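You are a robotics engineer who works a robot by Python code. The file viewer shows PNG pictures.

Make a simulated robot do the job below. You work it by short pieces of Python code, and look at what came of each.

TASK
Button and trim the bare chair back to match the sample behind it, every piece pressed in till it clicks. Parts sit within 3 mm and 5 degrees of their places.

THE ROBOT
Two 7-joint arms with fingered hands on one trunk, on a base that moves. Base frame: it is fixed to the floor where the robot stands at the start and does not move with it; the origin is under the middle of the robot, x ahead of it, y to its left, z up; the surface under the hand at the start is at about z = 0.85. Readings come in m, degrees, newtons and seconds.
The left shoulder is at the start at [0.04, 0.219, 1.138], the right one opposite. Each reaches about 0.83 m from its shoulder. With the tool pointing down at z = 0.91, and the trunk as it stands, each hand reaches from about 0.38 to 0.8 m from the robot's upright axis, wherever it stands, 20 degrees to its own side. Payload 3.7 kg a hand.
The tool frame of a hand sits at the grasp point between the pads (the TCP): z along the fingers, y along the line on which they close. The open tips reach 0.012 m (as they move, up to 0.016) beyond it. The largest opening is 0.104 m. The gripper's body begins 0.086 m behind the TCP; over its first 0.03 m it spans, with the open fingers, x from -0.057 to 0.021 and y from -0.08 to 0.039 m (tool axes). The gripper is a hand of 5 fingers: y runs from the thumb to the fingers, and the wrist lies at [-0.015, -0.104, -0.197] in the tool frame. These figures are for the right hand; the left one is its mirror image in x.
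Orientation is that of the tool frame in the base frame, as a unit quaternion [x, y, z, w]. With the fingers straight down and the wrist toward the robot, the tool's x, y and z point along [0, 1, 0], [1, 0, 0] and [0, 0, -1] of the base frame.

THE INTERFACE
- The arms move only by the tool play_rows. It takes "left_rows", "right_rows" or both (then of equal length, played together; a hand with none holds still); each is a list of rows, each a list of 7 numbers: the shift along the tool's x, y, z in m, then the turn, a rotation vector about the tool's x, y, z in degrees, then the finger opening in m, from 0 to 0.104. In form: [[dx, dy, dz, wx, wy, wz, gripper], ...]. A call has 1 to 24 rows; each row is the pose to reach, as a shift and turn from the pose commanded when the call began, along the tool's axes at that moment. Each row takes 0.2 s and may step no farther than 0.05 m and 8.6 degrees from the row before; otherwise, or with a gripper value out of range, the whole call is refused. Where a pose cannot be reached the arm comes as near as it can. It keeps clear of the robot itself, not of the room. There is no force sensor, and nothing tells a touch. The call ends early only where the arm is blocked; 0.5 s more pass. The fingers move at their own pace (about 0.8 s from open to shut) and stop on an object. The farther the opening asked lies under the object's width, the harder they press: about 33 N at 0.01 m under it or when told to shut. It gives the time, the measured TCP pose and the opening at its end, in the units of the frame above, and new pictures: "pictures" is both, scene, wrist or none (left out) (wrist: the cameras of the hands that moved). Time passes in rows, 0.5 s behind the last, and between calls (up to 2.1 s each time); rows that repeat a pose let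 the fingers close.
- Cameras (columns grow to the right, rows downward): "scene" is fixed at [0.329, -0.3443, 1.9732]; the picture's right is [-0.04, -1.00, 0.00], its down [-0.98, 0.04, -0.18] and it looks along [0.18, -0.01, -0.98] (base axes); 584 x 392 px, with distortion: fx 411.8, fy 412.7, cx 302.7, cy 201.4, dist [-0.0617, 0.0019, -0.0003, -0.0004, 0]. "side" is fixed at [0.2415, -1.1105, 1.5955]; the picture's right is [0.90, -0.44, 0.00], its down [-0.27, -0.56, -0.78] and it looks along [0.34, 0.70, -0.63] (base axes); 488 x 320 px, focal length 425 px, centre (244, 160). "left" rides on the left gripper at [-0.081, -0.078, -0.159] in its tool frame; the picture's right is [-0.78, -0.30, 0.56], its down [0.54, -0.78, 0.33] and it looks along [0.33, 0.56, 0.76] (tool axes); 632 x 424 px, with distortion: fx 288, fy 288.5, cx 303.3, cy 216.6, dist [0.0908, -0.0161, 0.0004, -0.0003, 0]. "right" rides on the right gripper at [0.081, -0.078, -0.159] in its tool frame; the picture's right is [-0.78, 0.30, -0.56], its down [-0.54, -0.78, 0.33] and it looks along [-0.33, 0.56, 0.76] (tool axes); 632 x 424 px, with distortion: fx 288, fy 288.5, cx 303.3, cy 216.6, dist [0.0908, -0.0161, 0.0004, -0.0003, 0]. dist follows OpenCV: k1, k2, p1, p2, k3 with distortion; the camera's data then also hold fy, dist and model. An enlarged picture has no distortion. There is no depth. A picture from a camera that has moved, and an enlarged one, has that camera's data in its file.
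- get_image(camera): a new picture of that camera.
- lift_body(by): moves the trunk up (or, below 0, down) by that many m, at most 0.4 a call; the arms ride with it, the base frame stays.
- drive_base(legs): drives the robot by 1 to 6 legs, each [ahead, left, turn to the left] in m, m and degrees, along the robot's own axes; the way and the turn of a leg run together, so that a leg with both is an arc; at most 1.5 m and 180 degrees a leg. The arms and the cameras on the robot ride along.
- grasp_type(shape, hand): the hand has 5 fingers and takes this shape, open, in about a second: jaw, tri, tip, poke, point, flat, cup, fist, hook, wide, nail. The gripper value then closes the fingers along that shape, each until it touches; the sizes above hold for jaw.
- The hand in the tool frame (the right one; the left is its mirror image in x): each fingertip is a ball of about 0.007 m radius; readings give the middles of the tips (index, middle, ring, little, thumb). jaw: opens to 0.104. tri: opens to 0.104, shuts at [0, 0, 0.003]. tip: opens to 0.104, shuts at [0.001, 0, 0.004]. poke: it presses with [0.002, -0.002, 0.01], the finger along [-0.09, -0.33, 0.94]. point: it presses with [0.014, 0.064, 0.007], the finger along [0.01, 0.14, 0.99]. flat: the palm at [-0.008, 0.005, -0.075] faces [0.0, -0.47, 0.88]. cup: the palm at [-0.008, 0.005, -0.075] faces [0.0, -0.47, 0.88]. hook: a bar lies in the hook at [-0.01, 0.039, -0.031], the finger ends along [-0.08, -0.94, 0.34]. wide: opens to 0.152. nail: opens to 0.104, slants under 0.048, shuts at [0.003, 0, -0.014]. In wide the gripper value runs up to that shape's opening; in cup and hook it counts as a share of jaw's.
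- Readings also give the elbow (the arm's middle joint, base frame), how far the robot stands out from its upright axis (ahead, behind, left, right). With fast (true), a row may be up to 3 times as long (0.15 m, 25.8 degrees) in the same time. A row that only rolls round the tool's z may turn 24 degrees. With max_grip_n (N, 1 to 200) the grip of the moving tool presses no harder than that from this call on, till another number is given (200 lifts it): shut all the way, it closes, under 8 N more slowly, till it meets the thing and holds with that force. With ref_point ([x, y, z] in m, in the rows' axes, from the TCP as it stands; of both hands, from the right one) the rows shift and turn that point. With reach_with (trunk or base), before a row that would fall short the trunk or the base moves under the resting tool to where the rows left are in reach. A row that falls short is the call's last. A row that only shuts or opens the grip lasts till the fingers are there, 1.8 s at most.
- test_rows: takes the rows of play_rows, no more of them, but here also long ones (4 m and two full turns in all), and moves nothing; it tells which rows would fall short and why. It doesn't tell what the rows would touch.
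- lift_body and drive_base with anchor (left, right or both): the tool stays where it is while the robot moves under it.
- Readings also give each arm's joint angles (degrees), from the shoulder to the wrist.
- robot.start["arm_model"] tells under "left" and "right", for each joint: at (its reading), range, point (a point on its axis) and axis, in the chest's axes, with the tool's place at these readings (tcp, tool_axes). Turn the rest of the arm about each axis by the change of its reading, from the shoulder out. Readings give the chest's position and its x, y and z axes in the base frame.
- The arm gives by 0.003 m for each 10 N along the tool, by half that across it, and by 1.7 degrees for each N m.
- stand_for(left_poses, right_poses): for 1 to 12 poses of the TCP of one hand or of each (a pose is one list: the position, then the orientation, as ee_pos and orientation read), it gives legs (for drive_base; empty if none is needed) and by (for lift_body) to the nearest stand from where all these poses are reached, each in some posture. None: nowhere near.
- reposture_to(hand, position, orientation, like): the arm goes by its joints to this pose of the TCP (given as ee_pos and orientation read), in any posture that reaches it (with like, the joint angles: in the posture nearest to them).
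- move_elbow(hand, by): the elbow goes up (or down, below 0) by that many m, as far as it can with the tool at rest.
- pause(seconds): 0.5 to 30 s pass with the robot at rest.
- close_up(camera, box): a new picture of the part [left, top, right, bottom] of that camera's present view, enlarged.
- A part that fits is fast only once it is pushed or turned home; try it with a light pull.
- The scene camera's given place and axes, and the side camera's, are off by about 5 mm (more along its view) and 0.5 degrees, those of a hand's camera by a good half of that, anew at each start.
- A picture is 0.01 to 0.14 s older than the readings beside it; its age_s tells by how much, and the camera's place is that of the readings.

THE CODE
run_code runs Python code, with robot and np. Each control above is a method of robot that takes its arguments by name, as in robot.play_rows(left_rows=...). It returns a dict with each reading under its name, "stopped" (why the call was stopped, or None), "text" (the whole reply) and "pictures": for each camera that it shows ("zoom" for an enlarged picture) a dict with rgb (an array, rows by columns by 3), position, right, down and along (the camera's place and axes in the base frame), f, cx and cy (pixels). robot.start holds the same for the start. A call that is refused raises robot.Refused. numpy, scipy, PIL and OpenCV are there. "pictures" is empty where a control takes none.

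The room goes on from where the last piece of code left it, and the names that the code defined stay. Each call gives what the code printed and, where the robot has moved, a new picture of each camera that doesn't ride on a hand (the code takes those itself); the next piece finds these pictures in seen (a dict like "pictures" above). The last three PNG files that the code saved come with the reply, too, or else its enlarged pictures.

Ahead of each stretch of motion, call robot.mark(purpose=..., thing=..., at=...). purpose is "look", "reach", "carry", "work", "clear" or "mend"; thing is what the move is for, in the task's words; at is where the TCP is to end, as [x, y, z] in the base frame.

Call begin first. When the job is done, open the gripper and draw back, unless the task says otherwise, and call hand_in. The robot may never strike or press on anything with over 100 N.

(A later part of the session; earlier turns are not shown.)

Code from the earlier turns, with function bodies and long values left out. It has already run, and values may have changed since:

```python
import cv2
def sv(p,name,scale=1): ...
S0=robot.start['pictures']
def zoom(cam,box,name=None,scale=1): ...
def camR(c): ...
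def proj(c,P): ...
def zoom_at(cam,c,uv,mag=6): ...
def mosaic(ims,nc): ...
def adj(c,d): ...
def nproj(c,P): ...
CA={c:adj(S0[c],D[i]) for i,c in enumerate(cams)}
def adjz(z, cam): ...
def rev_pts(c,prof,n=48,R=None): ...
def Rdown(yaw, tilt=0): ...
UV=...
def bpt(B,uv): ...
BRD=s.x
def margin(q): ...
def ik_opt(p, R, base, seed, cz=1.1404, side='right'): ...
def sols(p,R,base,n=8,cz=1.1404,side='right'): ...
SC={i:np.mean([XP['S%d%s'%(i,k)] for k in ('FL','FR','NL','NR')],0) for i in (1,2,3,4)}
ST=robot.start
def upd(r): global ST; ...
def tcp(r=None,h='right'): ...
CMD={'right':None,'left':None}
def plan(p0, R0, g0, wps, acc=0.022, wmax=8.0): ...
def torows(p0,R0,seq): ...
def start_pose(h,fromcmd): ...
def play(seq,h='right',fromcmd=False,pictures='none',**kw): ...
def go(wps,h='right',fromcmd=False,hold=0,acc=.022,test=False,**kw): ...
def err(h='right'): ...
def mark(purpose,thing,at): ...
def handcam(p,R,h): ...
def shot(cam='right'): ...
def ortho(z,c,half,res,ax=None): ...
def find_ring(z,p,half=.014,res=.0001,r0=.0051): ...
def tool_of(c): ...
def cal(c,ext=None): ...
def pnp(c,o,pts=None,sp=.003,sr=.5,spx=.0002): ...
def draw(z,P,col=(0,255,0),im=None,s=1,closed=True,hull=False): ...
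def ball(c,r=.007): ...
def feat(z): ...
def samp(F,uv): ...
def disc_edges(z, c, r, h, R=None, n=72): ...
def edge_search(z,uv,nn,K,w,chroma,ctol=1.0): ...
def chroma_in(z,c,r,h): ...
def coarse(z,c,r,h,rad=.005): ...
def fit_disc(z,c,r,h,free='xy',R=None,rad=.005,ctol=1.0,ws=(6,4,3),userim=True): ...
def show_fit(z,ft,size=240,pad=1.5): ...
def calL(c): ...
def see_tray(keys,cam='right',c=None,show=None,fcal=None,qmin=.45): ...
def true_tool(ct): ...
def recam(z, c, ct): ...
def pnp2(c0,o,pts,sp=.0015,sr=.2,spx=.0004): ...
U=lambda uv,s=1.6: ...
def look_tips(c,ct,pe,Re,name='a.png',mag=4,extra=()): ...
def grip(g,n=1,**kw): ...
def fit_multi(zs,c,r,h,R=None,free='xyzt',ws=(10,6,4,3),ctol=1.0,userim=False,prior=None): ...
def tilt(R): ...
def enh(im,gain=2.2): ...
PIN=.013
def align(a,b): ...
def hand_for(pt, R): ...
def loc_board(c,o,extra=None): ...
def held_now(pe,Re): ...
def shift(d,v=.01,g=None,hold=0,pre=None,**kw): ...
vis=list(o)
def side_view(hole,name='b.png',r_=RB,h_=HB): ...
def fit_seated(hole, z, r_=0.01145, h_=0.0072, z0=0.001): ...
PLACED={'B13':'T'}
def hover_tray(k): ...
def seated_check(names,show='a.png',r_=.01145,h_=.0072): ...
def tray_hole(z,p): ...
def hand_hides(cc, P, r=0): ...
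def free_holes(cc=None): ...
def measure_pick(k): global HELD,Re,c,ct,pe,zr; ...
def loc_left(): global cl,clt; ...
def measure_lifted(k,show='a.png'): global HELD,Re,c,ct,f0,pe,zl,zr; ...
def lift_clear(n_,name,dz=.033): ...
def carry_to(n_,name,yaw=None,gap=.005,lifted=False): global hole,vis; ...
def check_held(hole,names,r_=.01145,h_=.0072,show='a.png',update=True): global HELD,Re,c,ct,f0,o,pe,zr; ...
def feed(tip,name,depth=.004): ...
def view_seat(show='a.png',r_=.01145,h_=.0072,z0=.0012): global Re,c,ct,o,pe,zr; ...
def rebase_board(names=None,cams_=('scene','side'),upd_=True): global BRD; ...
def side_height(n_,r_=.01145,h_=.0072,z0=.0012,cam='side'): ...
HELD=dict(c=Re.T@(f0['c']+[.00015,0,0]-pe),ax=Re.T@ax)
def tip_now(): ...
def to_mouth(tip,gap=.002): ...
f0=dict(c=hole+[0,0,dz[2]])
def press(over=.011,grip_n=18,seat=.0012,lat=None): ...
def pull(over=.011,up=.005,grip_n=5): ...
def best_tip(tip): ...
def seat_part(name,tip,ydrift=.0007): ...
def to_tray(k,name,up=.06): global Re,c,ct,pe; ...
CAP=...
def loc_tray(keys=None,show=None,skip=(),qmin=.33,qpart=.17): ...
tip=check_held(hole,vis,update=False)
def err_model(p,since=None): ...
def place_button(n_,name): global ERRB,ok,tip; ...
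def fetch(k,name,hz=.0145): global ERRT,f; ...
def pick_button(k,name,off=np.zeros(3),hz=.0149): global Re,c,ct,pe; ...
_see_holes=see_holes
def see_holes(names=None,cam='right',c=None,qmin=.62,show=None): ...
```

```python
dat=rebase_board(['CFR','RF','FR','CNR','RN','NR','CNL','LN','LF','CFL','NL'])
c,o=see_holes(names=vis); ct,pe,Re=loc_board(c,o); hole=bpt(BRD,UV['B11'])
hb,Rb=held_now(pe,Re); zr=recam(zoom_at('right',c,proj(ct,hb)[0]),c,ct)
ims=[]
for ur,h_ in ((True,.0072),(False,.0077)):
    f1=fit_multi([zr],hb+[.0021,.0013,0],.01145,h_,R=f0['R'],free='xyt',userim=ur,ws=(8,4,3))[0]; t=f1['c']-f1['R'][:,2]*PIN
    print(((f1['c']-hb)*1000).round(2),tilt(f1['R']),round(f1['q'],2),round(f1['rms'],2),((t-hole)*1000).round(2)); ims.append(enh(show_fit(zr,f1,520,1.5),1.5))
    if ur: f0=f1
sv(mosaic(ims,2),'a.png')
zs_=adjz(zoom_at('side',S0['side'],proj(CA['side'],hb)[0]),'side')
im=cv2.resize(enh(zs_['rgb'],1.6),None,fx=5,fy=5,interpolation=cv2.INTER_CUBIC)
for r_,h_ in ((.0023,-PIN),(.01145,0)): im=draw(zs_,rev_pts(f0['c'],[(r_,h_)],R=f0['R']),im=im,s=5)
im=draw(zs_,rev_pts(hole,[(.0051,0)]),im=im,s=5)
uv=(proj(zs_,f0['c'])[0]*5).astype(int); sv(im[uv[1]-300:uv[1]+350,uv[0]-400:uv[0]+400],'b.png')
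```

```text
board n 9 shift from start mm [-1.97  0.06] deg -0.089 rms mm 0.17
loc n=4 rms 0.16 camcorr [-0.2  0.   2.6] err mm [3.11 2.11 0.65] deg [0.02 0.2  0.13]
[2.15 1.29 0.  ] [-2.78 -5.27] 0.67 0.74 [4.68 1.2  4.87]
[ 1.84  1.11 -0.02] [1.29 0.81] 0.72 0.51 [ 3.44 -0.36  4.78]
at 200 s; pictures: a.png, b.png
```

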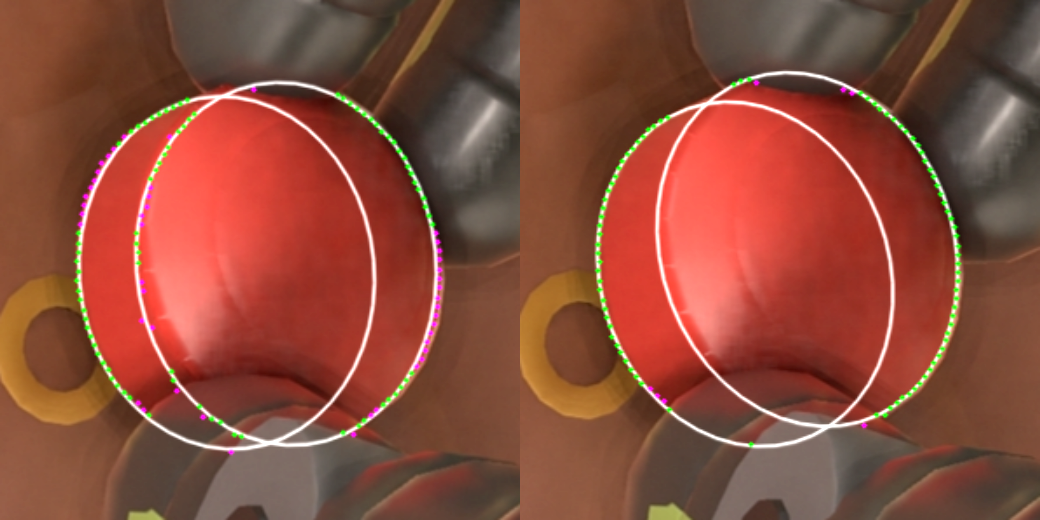

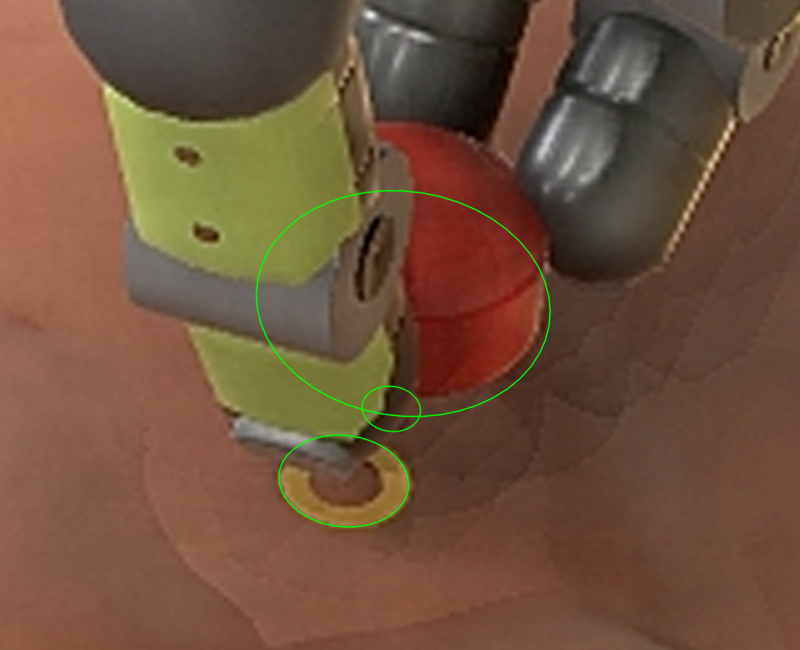

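```python
fs=fit_multi([zr,zs_],f1['c']+[0,0,.0005],.01145,.0077,R=f1['R'],free='xyzt',userim=False,ws=(6,4,3,3)); f2=fs[0]; t=f2['c']-f2['R'][:,2]*PIN
print((Re.T@(f2['c']-pe)*1000).round(2),tilt(f2['R']),[(round(f['q'],2),round(f['rms'],2)) for f in fs],((t-hole)*1000).round(2))
sv(mosaic([enh(show_fit(z,f,520,1.6),1.5) for z,f in zip([zr,zs_],fs)],2),'a.png')
def best_fit(z,hb,Rb,r_=.01145):
    cands=[]
    c0=coarse(z,hb,r_,.0077,.004)
    for st in (hb,c0):
        f=fit_multi([z],st,r_,.0077,R=Rb,free='xy',userim=False,ws=(8,5,3))[0]
        f=fit_multi([z],f['c'],r_,.0077,R=Rb,free='xyt',userim=False,ws=(5,4,3))[0]; cands.append(f)
    return max(cands,key=lambda f:f['q']-.3*f['rms'])
def check_held(hole,names,show='a.png',update=False):
    global c,o,ct,pe,Re,zr,f0,HELD
    c,o=see_holes(names=names); ct,pe,Re=loc_board(c,o); hb,Rb=held_now(pe,Re)
    zr=recam(zoom_at('right',c,proj(ct,hb)[0]),c,ct)
    f0=best_fit(zr,hb,Rb); tip=f0['c']-f0['R'][:,2]*PIN
    print('moved in hand',((f0['c']-hb)*1000).round(2),'tilt',tilt(f0['R']),'rms',round(f0['rms'],2),'q',round(f0['q'],2),'tip-hole',((tip-hole)*1000).round(2),'base-hole',((f0['c']-hole)*1000).round(2))
    if show: sv(show_fit(zr,f0,480,2.2),show)
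    return tip
```

```text
[ 1.52  1.13 14.36] [ 2.35 -0.1 ] [(np.float64(0.7), np.float64(0.6)), (np.float64(0.38), np.float64(0.82))] [2.54 0.05 5.71]
at 200 s; pictures: a.png
```

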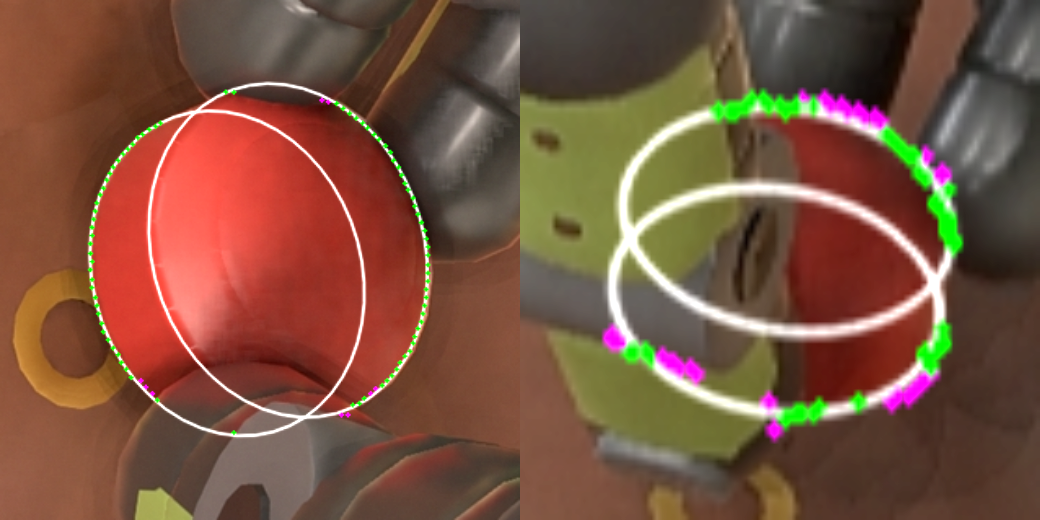

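```python
ax=f2['R'][:,2]*.6+f1['R'][:,2]*.4
HELD=dict(c=Re.T@(f2['c']*.75+f1['c']*.25-pe),ax=Re.T@ax/np.linalg.norm(ax))
tip=check_held(hole,vis); ok=seat_part('red button',tip,ydrift=.0004)
```

```text
loc n=4 rms 0.16 camcorr [-0.1  0.1  2.6] err mm [3.11 2.11 0.66] deg [0.01 0.21 0.13]
moved in hand [-0.02 -0.02  0.  ] tilt [2.21 0.48] rms 0.6 q 0.71 tip-hole [ 2.72 -0.15  5.49] base-hole [ 3.22 -0.04 18.48]
mouth 200.6
loc n=4 rms 0.31 camcorr [-0.2  0.2  2.1] err mm [2.   2.42 1.14] deg [0.26 0.19 0.16]
moved in hand [-0.11  0.51  0.  ] tilt [2.85 0.73] rms 0.53 q 0.72 tip-hole [-1.37  0.42  2.51] base-hole [-0.73  0.59 15.49]
fed 201.6
loc n=3 rms 0.05 camcorr [-0.5  1.2  1.4] err mm [2.54 1.94 1.88] deg [0.13 0.19 0.14]
moved in hand [-0.04  0.12  0.  ] tilt [ 1.97 -0.75] rms 0.54 q 0.69 tip-hole [ 0.7  -0.64 -4.28] base-hole [ 1.15 -0.81  8.71]
lag 0.7 mm, shift in hand 0.4
pressed 203.0
loc n=3 rms 0.18 camcorr [1.4 0.9 2.2] err mm [ 2.41  2.66 12.36] deg [ 0.16 -0.26  0.01]
seat [0.13 0.43 1.74] q 0.75 tcp over hole [-0.5 -1.2 15.3] width 0.0161
pulled 204.5
loc n=3 rms 0.14 camcorr [0.6 1.6 1.2] err mm [ 2.09  2.4  -2.7 ] deg [0.04 0.39 0.17]
seat [0.   0.01 1.25] q 0.79 tcp over hole [-0.8 -1.5 17.2] width 0.0144
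OK
at 204 s; pictures: scene, side, c.png, a.png, b.png
```

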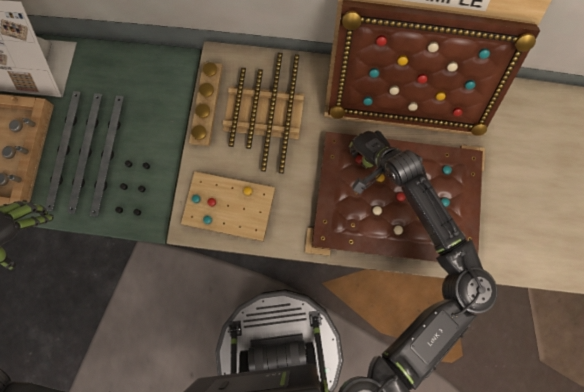

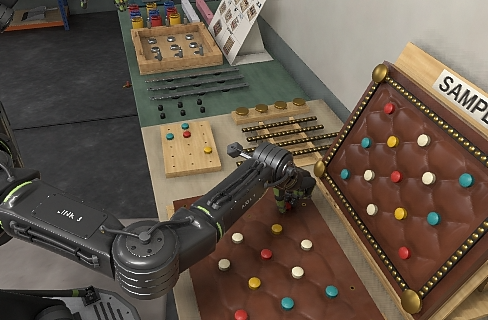

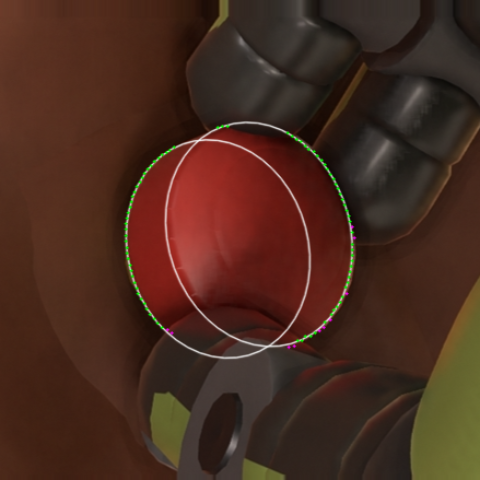

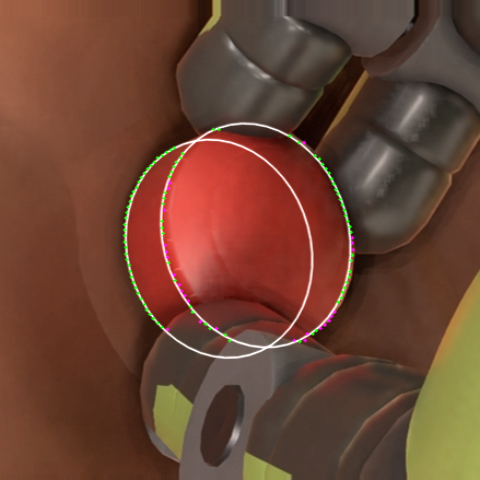

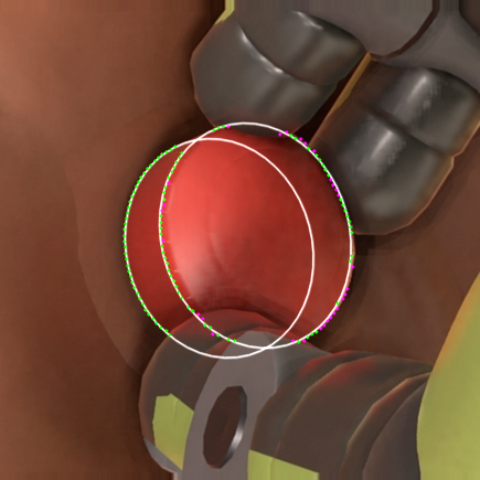

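```python
PLACED['B11']='R'; name_prev='red button'
fetch((1,0),'teal button',hz=.0149)
```

```text
at tray 209.2 0.0359 [82.9, 1.0, -89.9, 74.9, 52.6, -66.0, 58.0]
tray n=1+3 rms 0.69 camcorr [ 0.2  0.2 -0.2] err mm [-1.08  3.22  0.21] deg [0.05 0.21 0.11] read [ 2.  -0.8  0.7]
target seen at [-0.11 -0.24  0.  ] 0.68
to go [-0.76 -0.57 -4.94]
closed 211.3 0.015 0.0142 -0.0154
tray n=1+3 rms 0.76 camcorr [ 0.7 -0.1 -0.6] err mm [-1.71  2.31  1.03] deg [0.1  0.07 0.1 ] read [ 0.7 -0.2 -1.1]
in hand [ 0.14  1.1  15.12] moved [ 0.23 -0.45  0.  ] 0.94
at 211 s; pictures: scene, side, a.png, c.png
```

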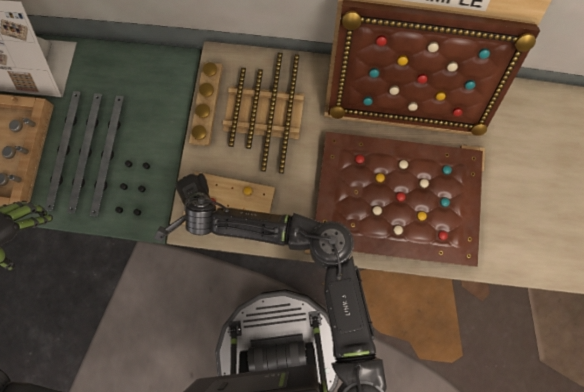

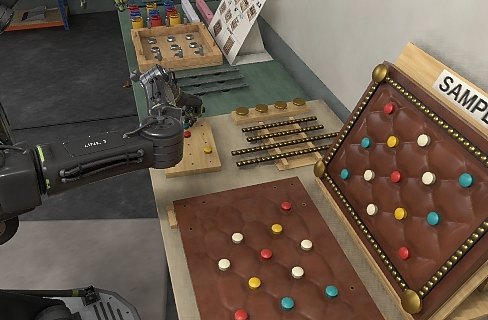

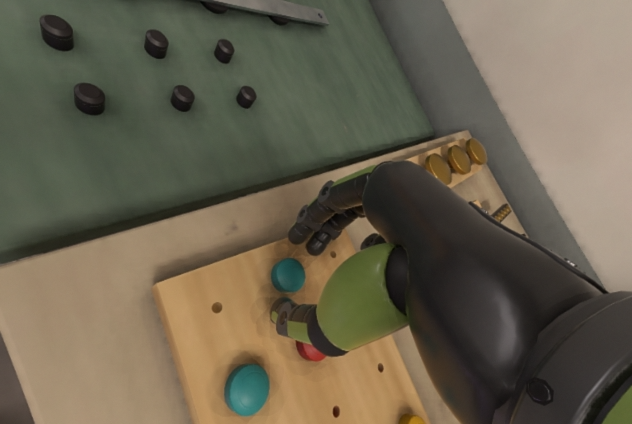

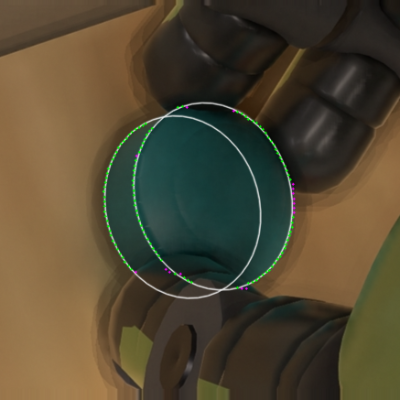

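```python
place_button('B31','teal button')
```

```text
over B31 215.3 0.0142 [81.3, 70.7, -82.5, 105.4, 78.8, -54.0, 14.1]
['CFL', 'LF', 'LN', 'B31', 'B51']
loc n=4 rms 0.40 camcorr [0.4 0.3 1.9] err mm [2.68 1.33 0.53] deg [0.17 0.21 0.15]
moved in hand [-0.05 -0.23  0.  ] tilt [-1.97  1.46] rms 0.67 q 0.61 tip-hole [ 1.04 -0.62  4.82] base-hole [ 0.59 -0.29 17.81]
by earlier hold [ 0.61 -0.05  4.81]
fed 216.4
loc n=4 rms 0.31 camcorr [-0.9  1.5  2.4] err mm [2.39 1.1  2.33] deg [-0.    0.22  0.15]
moved in hand [ 0.18 -0.04  0.01] tilt [-2.91  0.95] rms 0.69 q 0.6 tip-hole [ 0.3  -0.67 -3.19] base-hole [-0.36 -0.46  9.79]
lag 1.8 mm, shift in hand 0.3
pressed 217.9
loc n=4 rms 0.47 camcorr [-0.9  1.3  2.3] err mm [ 2.61  1.75 13.02] deg [ 0.21 -0.06 -0.01]
seat [0.   0.   1.34] q 0.69 tcp over hole [-0.7  0.  16. ] width 0.0132
pulled 219.2
loc n=4 rms 0.29 camcorr [0.2 0.6 2.1] err mm [ 2.7   1.79 -2.86] deg [-0.13  0.49  0.1 ]
seat [0.01 0.02 1.48] q 0.72 tcp over hole [-0.6  0.1 17.1] width 0.0147
OK
at 219 s; pictures: scene, side, c.png, a.png, b.png
```

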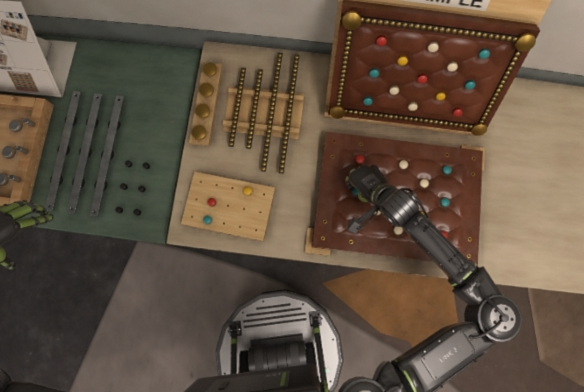

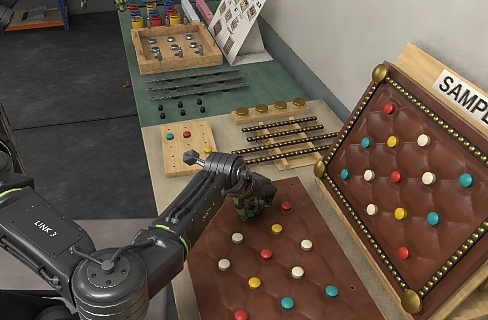

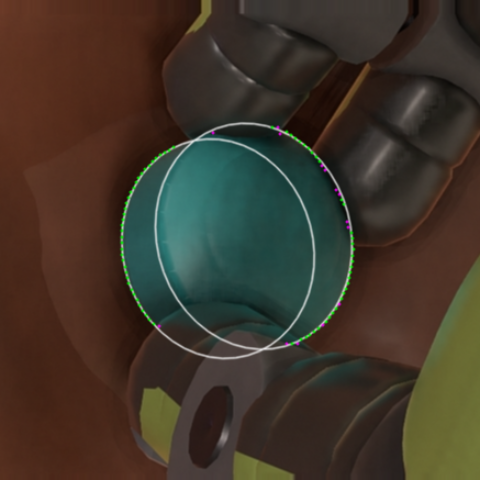

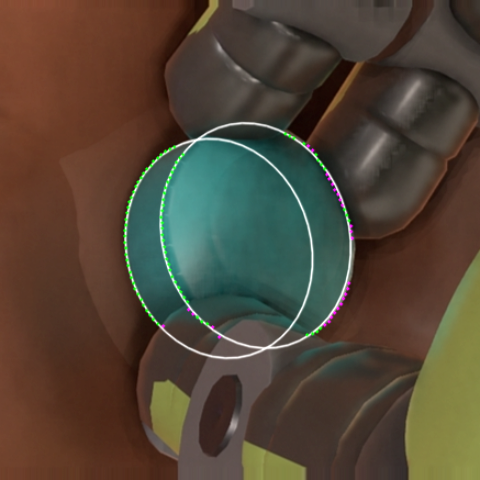

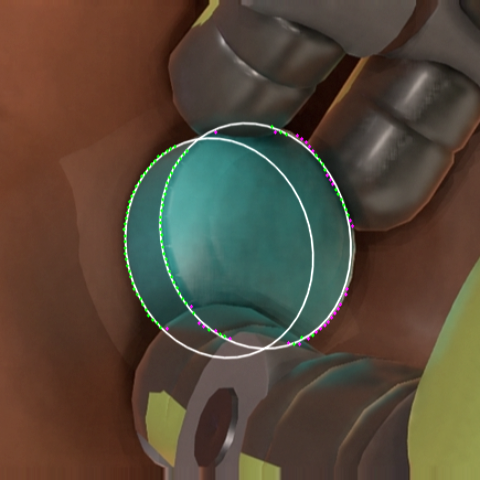

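```python
PLACED['B31']='T'; name_prev='teal button'
fetch((2,1),'teal button',hz=.0149)
```

```text
at tray 223.5 0.0377 [82.5, 8.6, -91.1, 94.6, 48.4, -72.8, 69.0]
tray n=0+3 rms 0.17 camcorr [-0.9 -0.3 -0.5] err mm [-2.27  2.38  0.76] deg [-0.02  0.24  0.12] read [ 2.  -1.6  0.4]
target seen at [ 0.04 -0.24  0.  ] 0.68
to go [ 0.38  0.13 -4.86]
closed 225.7 0.0156 0.0138 -0.0157
tray n=0+3 rms 0.10 camcorr [-0.7  1.   0.2] err mm [-1.76  1.67  1.2 ] deg [0.02 0.29 0.17] read [2.1 1.  0.2]
in hand [ 0.92  1.44 15.13] moved [1.03 0.44 0.  ] 0.95
at 226 s; pictures: scene, side, a.png, c.png
```

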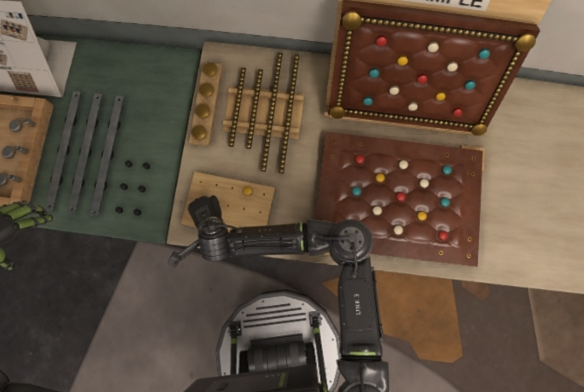

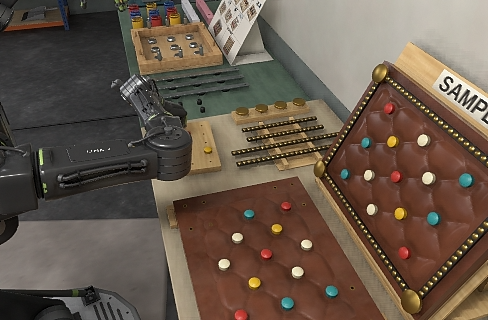

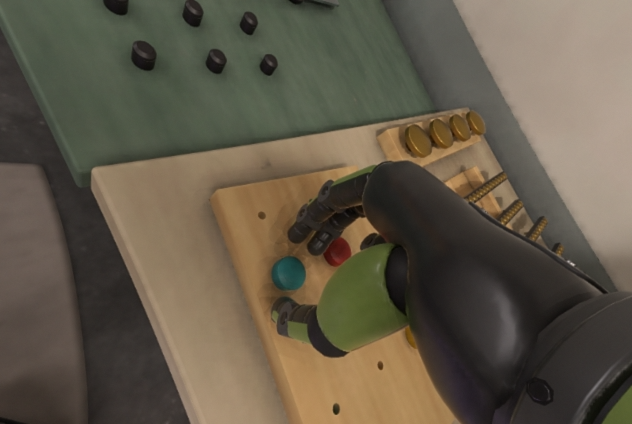

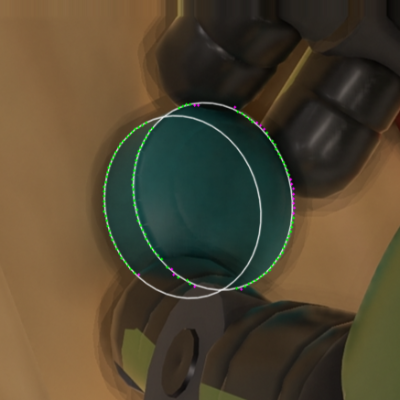

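```python
place_button('B51','teal button')
```

```text
over B51 229.6 0.0159 [79.6, 82.1, -82.7, 126.5, 71.8, -54.5, 26.3]
['CFL', 'CNL', 'NL', 'LF', 'LN', 'B51']
loc n=5 rms 0.27 camcorr [-0.   1.9  3.6] err mm [0.04 0.64 3.79] deg [-0.02  0.16  0.15]
moved in hand [-0.23 -0.5   0.01] tilt [2.41 2.35] rms 0.7 q 0.68 tip-hole [-2.29 -0.89  8.11] base-hole [-1.75 -0.35 21.09]
by earlier hold [-1.49  0.13  8.08]
mouth 230.6
loc n=5 rms 0.22 camcorr [-1.7  0.5  1.7] err mm [1.1  1.88 1.71] deg [0.05 0.23 0.18]
moved in hand [-0.24 -0.74  0.01] tilt [2.73 3.94] rms 0.8 q 0.66 tip-hole [ 0.68 -0.2  -0.03] base-hole [ 1.3   0.69 12.92]
fed 231.4
loc n=5 rms 0.20 camcorr [-1.2  1.4  1.7] err mm [1.27 1.91 2.3 ] deg [-0.03  0.1   0.21]
moved in hand [ 0.23 -0.5   0.01] tilt [-4.48 -0.28] rms 0.73 q 0.64 tip-hole [ 2.    0.43 -4.4 ] base-hole [0.99 0.36 8.56]
lag 0.6 mm, shift in hand 0.5
not in?
at 231 s; pictures: scene, side, a.png, c.png
```

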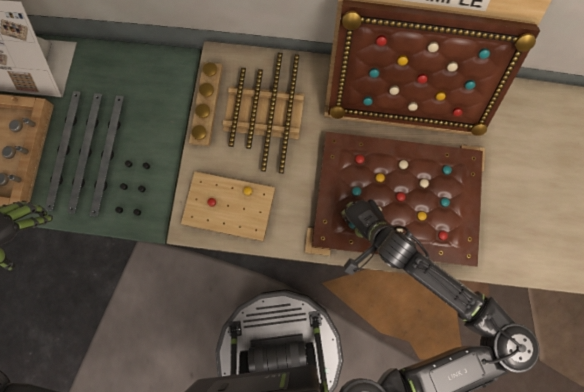

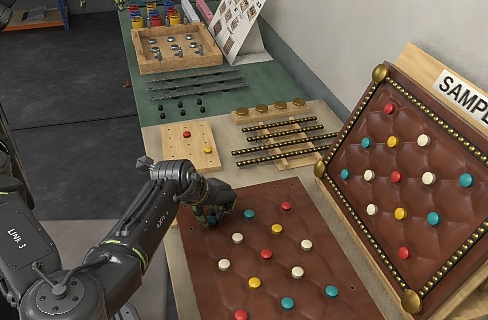

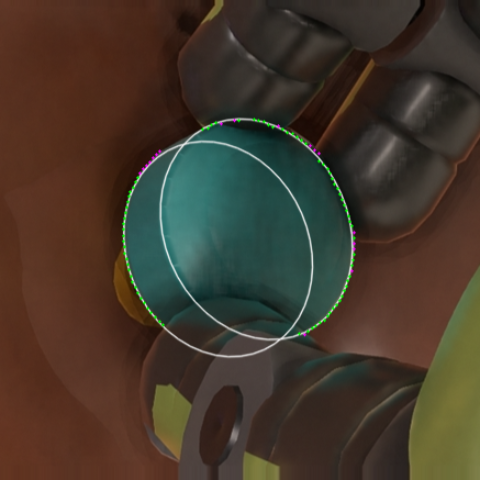

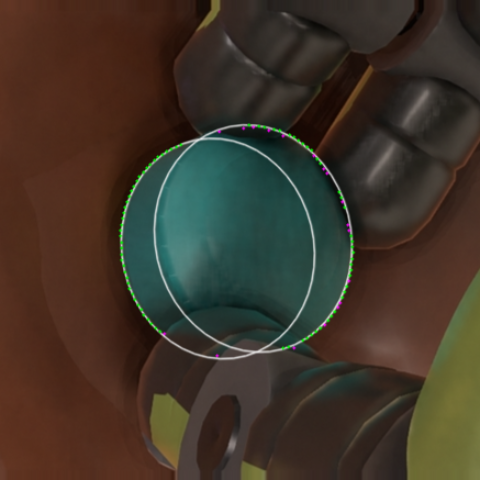

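```python
press(); dz=view_seat('a.png')
if dz[2]<.0027:
    pull(); dz=view_seat('b.png')
```

```text
pressed 232.8
loc n=5 rms 0.27 camcorr [-0.3  1.5  2.3] err mm [ 1.5   1.91 12.65] deg [ 0.   -0.31  0.19]
seat [0.   0.01 1.39] q 0.71 tcp over hole [-0.7 -1.2 15.7] width 0.0156
pulled 234.9
loc n=5 rms 0.25 camcorr [-0.4  1.7  1.4] err mm [1.62 0.84 1.77] deg [ 0.09 -0.12  0.22]
seat [0.01 0.05 1.41] q 0.8 tcp over hole [-0.6 -2.3 21.8] width 0.0123
at 235 s; pictures: scene, side, a.png, b.png
```

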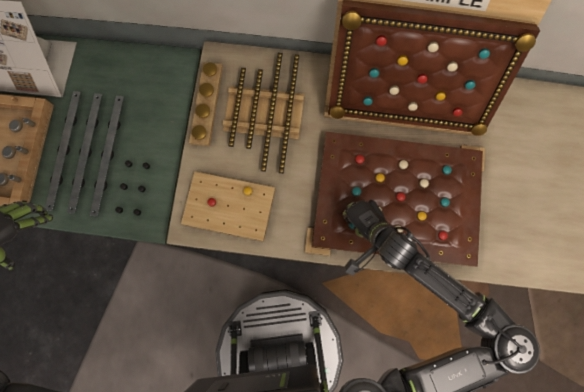

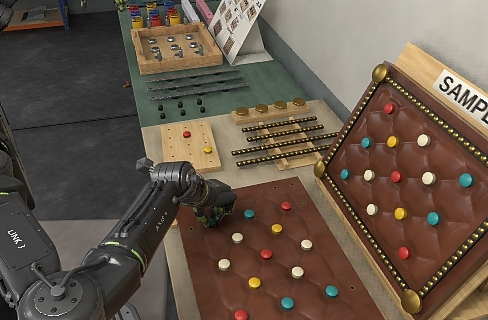

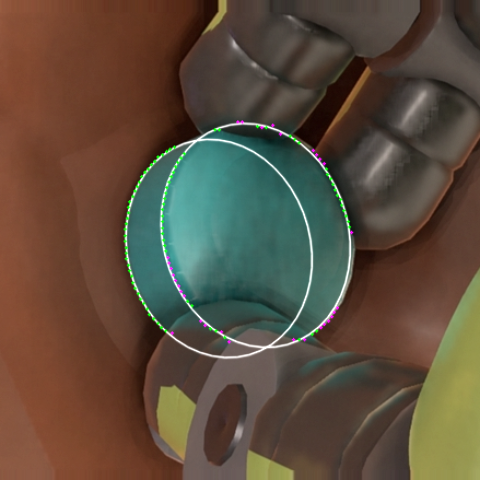

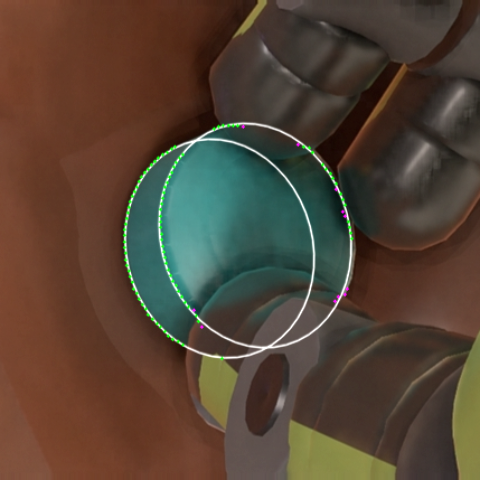

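```python
PLACED['B51']='T'
YS=np.degrees(BRD[3])
targets={'S1':(SC[1],YS+90),'S2':(SC[2],YS+90),'S3':(SC[3],YS+90),'S4':(SC[4]-[.025,-.004,0],YS+90),
 'L':(bpt(BRD,(0,.195)),YS+90),'R':(bpt(BRD,(0,-.195)),YS+90),'F':(bpt(BRD,(.135,0)),YS),'N':(bpt(BRD,(-.135,0)),YS),
 'c0':(CAP[0],40),'c1':(CAP[1],40),'c2':(CAP[2],35),'c3':(CAP[3],30),'CFL':(bpt(BRD,UV['CFL']),60),'CFR':(bpt(BRD,UV['CFR']),60),'CNL':(bpt(BRD,UV['CNL']),60),'CNR':(bpt(BRD,UV['CNR']),45)}
def edge_gap(x,y): return (0.433-x)*.989+(0.02-y)*(-.149)
print('            '+' '.join('%4s'%k for k in targets))
for hd in (10,25,40,55):
    for y in (-.1,-.2,-.3,-.4):
        x=.433-(.285+(.02-y)*.149)/.989; out=[]
        for k_,(p,yw) in targets.items():
            q,e,el=ik_opt(p+[0,0,.025],Rdown(yw),(x,y,hd),np.array([70,55,-70,70,90,-65,-20.])); out.append(round(margin(q)) if e<1 else -round(e))
        print('%.2f %.1f %2d'%(x,y,hd),' '.join('%4d'%v for v in out))
```

```text
              S1   S2   S3   S4    L    R    F    N   c0   c1   c2   c3  CFL  CFR  CNL  CNR
0.13 -0.1 10   -3   18   23   32   43  -45   55    6   51   44   15  -39   41  -84    9   20
0.11 -0.2 10  -21  -10   -3   36   37    8   48  -11   33   21  -32  -73   46  -35   -4   21
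0.10 -0.3 10  -49  -34  -21   25   36   28   41  -56   -3  -38  -75 -116   50   23   -8   16
0.08 -0.4 10  -88  -67  -49  -18   41   34   40  -65  -61  -93 -129 -170   52   35    6   16
0.13 -0.1 25   39   38   36   36   33  -48   32    9   48   54   55   13   39  -82    2   12
0.11 -0.2 25   38   40   40   42   28    8   34  -24   52   51   30  -29   50  -30  -24    3
0.10 -0.3 25  -10   22   38   43   25   24   32  -66   37   21  -31  -70   49   29  -41   -6
0.08 -0.4 25  -46  -27  -10   41   28   28   28 -100  -17  -48  -83 -121   52   35  -21  -17
0.13 -0.1 40   44   44   42   33    9  -64   11    5   35   51   57   52   26  -93  -55  -14
0.11 -0.2 40   46   44   44   47   17   -2   13  -36   48   54   55   29   32  -37  -33  -22
0.10 -0.3 40   45   45   45   48   17   12   19  -70   50   54   29  -28   40   20  -61  -60
0.08 -0.4 40   -8   30   46   48   18    8   21 -110   41   -5  -39  -75   40   24  -57  -76
0.13 -0.1 55   37   39   35   27  -21  -90    1  -71   26   41   50   62    7 -116    4  -49
0.11 -0.2 55   52   37   37   35  -11  -27   -2  -63   35   50   57   55    9  -58  -84  -23
0.10 -0.3 55   48   49   50   41    5    1    2  -63   50   54   55   27   19   -2  -65  -60
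0.08 -0.4 55   45   49   48   54   12  -16    7 -107   50   51   12  -35   32    7  -80   -9
at 235 s; pictures: none, as the robot has not moved
```

```python
for base in [(0.10,-0.27,30),(0.105,-0.24,42),(0.02,-0.25,5)]:
    print(base,round(edge_gap(*base[:2]),3))
    for k_ in ('CNL','CNR','CFR','CFL','c0','c2','c3'):
        p=targets[k_][0]; out=[]
        for yw in (0,20,40,60,80,100,120,140):
            q,e,el=ik_opt(p+[0,0,.025],Rdown(yw),base,np.array([70,65,-70,90,90,-65,20.-yw])); out.append(round(margin(q)) if e<1 else -round(e))
        print('  ',k_,out)
    for k_,yw in (('N',YS+180),('N',YS),('R',YS+90),('S1',YS+90),('S4',YS+90),('L',YS+90),('F',YS)):
        q,e,el=ik_opt(targets[k_][0]+[0,0,.025],Rdown(yw),base,np.array([70,65,-70,90,90,-65,20.-yw])); print('  ',k_,round(yw),q.round(0),round(margin(q)),round(e,1),el.round(2))
# strips' cross-section from the left camera
cl=shot('left'); clt=adj(calL(cl),np.zeros(6))
zz=recam(zoom('left',[360,0,465,70]),cl,clt); sv(zz,'a.png',1.7)
```

```text
(0.1, -0.27, 30) 0.286
   CNL [-100, -91, -70, -46, -22, 1, 7, 11]
   CNR [-69, -46, -24, 1, 3, 8, 12, 11]
   CFR [25, 29, 35, 21, -15, -28, -34, -36]
   CFL [27, 30, 37, 46, 48, 33, 22, 12]
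   c0 [35, 43, 51, 52, 48, 30, -15, -38]
   c2 [-8, -2, -7, -21, -41, -65, -88, -110]
   c3 [-45, -41, -47, -61, -81, -104, -127, -149]
   N 171 [  48.  123.  -73.  127.  122.  -90. -141.] 17 0.0 [ 0.28 -0.74  1.25]
   N -9 [  26.  146. -104.  143.  -58.  -18.  171.] 1 53.9 [ 0.24 -0.66  1.36]
   R 81 [  89.  121.  -96.   63.  129.  -97. -109.] 18 0.0 [ 0.25 -0.76  1.14]
   S1 81 [ 77.  28. -57.  33.  90. -71. -54.] 31 0.0 [ 0.55 -0.42  1.08]
   S4 81 [ 63.  57. -53.  68.  99. -72. -48.] 43 0.0 [ 0.52 -0.58  1.07]
   L 81 [ 66. 103. -76. 121. 115. -50. -43.] 23 0.0 [ 0.36 -0.73  1.16]
   F -9 [ 55. 116. -75. 112.  67. -42.  54.] 31 0.0 [ 0.31 -0.74  1.21]
(0.105, -0.24, 42) 0.286
   CNL [-113, -90, -66, -42, -21, -4, 4, 6]
   CNR [-1, -8, -51, -25, 1, 1, 3, 1]
   CFR [11, 19, 21, -18, -35, -46, -50, -54]
   CFL [21, 26, 30, 33, 38, 34, 27, 12]
   c0 [31, 40, 50, 55, 53, 43, 31, 16]
   c2 [42, 51, 52, 40, -3, -27, -51, -72]
   c3 [10, 18, -5, -22, -43, -67, -91, -111]
   N 171 [  53.  143.  -92.  125.  119.  -87. -157.] 4 0.0 [ 0.27 -0.66  1.28]
   N -9 [  25.  146. -139.  143.  -74.  -48.  171.] 1 41.2 [ 0.31 -0.6   1.36]
   R 81 [  91.  130.  -97.   42.  125. -107. -123.] 8 0.0 [ 0.31 -0.69  1.13]
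   S1 81 [ 64.  58. -53.  61.  96. -69. -44.] 46 0.0 [ 0.58 -0.46  1.07]
   S4 81 [ 35.  83. -36.  80. 113. -63. -52.] 51 0.0 [ 0.52 -0.58  1.11]
   L 81 [ 85. 128. -94. 124. 118. -57. -54.] 19 0.0 [ 0.32 -0.69  1.15]
   F -9 [ 54. 135. -90. 110.  78. -26.  43.] 12 0.0 [ 0.31 -0.67  1.26]
(0.02, -0.25, 5) 0.368
   CNL [6, 7, 12, 19, 27, 36, 33, 25]
   CNR [29, 33, 38, 33, 26, 12, 3, 1]
   CFR [32, -10, -34, -58, -80, -97, -108, -111]
   CFL [49, 54, 51, 38, -8, -32, -53, -68]
   c0 [-48, -41, -45, -58, -77, -99, -122, -144]
   c2 [-128, -125, -130, -143, -160, -181, -203, -223]
   c3 [-173, -172, -177, -189, -206, -225, -246, -265]
   N 171 [  99.   66. -107.   93.  118. -109. -137.] 6 0.0 [ 0.25 -0.73  1.16]
   N -9 [ 46. 102. -58. 138.  52. -58.  68.] 6 0.0 [ 0.08 -0.78  1.18]
   R 81 [  84.   55.  -70.    8.  106. -107. -119.] 6 5.8 [ 0.29 -0.7   1.12]
   S1 81 [ 83.  -6. -67.   8. 100. -51. -72.] 6 104.3 [ 0.38 -0.38  1.11]
   S4 81 [ 84.   5. -66.   8. 102. -67. -80.] 6 54.7 [ 0.39 -0.44  1.12]
   L 81 [ 70.  49. -64.  81. 103. -74. -50.] 41 0.0 [ 0.31 -0.67  1.07]
   F -9 [ 71.  58. -65.  73.  60. -63.  30.] 52 0.0 [ 0.28 -0.71  1.09]
at 235 s; pictures: a.png
```

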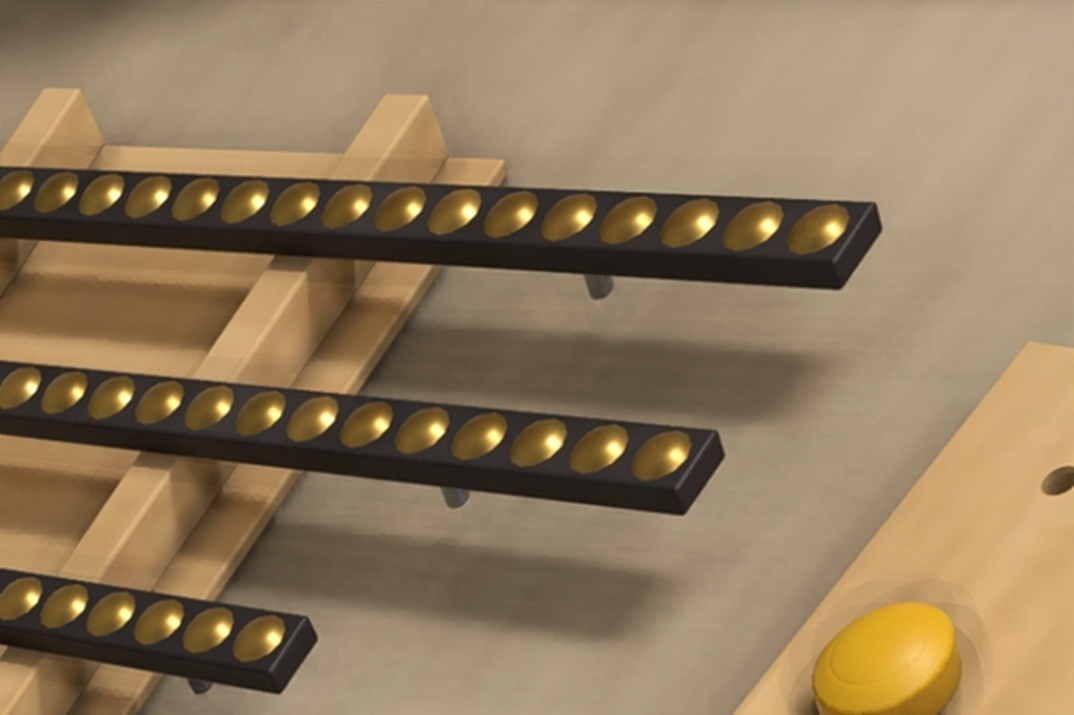

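```python
p,R=CMD['right']
mark('clear','teal button',p+[.02,.01,.09])
r=go([dict(p=p+[0,0,.004],g=.03,v=.004,b=.001),dict(p=p+[0,0,.03],g=.03,v=.02,b=.015),dict(p=p+[.02,.01,.09],g=.03)],fromcmd=True)
def leg_to(x,y,hd):
    x0,y0,h0=ST['robot x, y, heading']; dh=hd-h0; a=np.radians(h0+dh/2); s=np.sinc(np.radians(dh)/2/np.pi)
    d=np.array([x-x0,y-y0]); return [float((np.cos(a)*d[0]+np.sin(a)*d[1])/s),float((-np.sin(a)*d[0]+np.cos(a)*d[1])/s),float(dh)]
mark('reach','short trim strip',[.62,-.31,1.0])
lg=leg_to(.097,-.275,29); print(lg)
r=upd(robot.drive_base(legs=[lg])); print(r['text']); CMD['right']=None
sv(shot(),'a.png',1.5); sv(shot('left'),'b.png',1.2)
```

```text
[0.061821904713109936, -0.056639977613293334, 23.8]
time_s: 238.6
left_ee_pos: [0.2824, 0.2857, 1.1724]
left_orientation: [0.772, 0.636, -0.001, 0.001]
left_gripper_width: 0.1037
left_shape: jaw
left_fingertips: [[-0.0063, 0.0579, 0.0027], [0.0117, 0.0587, 0.0044], [0.0276, 0.0599, 0.0], [0.0429, 0.0565, -0.0189], [-0.0002, -0.0587, 0.0013]]
left_joint angles: [102.4, 71.9, -59.2, 85.0, 105.9, -98.1, -18.7]
left_elbow: [-0.022, 0.2476, 1.1684]
right_ee_pos: [0.6149, -0.3084, 0.9987]
right_orientation: [0.324, 0.946, 0.0, -0.001]
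right_gripper_width: 0.0287
right_shape: tri
right_fingertips: [[0.0092, 0.0224, 0.0031], [-0.0083, 0.0218, 0.0027], [-0.0248, -0.0069, -0.055], [-0.0355, -0.0084, -0.0624], [0.0003, -0.0229, 0.0032]]
right_joint angles: [86.4, 77.1, -73.7, 121.7, 82.1, -67.0, 23.4]
right_elbow: [0.463, -0.6731, 1.1357]
trunk travel left (down, up): [-0.372, 0.1]
robot x, y, heading: [0.0946, -0.2759, 28.9]
stands out: [0.517, 0.362, 0.578, 0.593]
chest position: [0.0971, -0.2756, 1.1374]
chest axes: [[0.8744, 0.4852, -0.0014], [-0.4852, 0.8744, 0.0002], [0.0013, 0.0005, 1.0]]
at 239 s; pictures: scene, side, a.png, b.png
```

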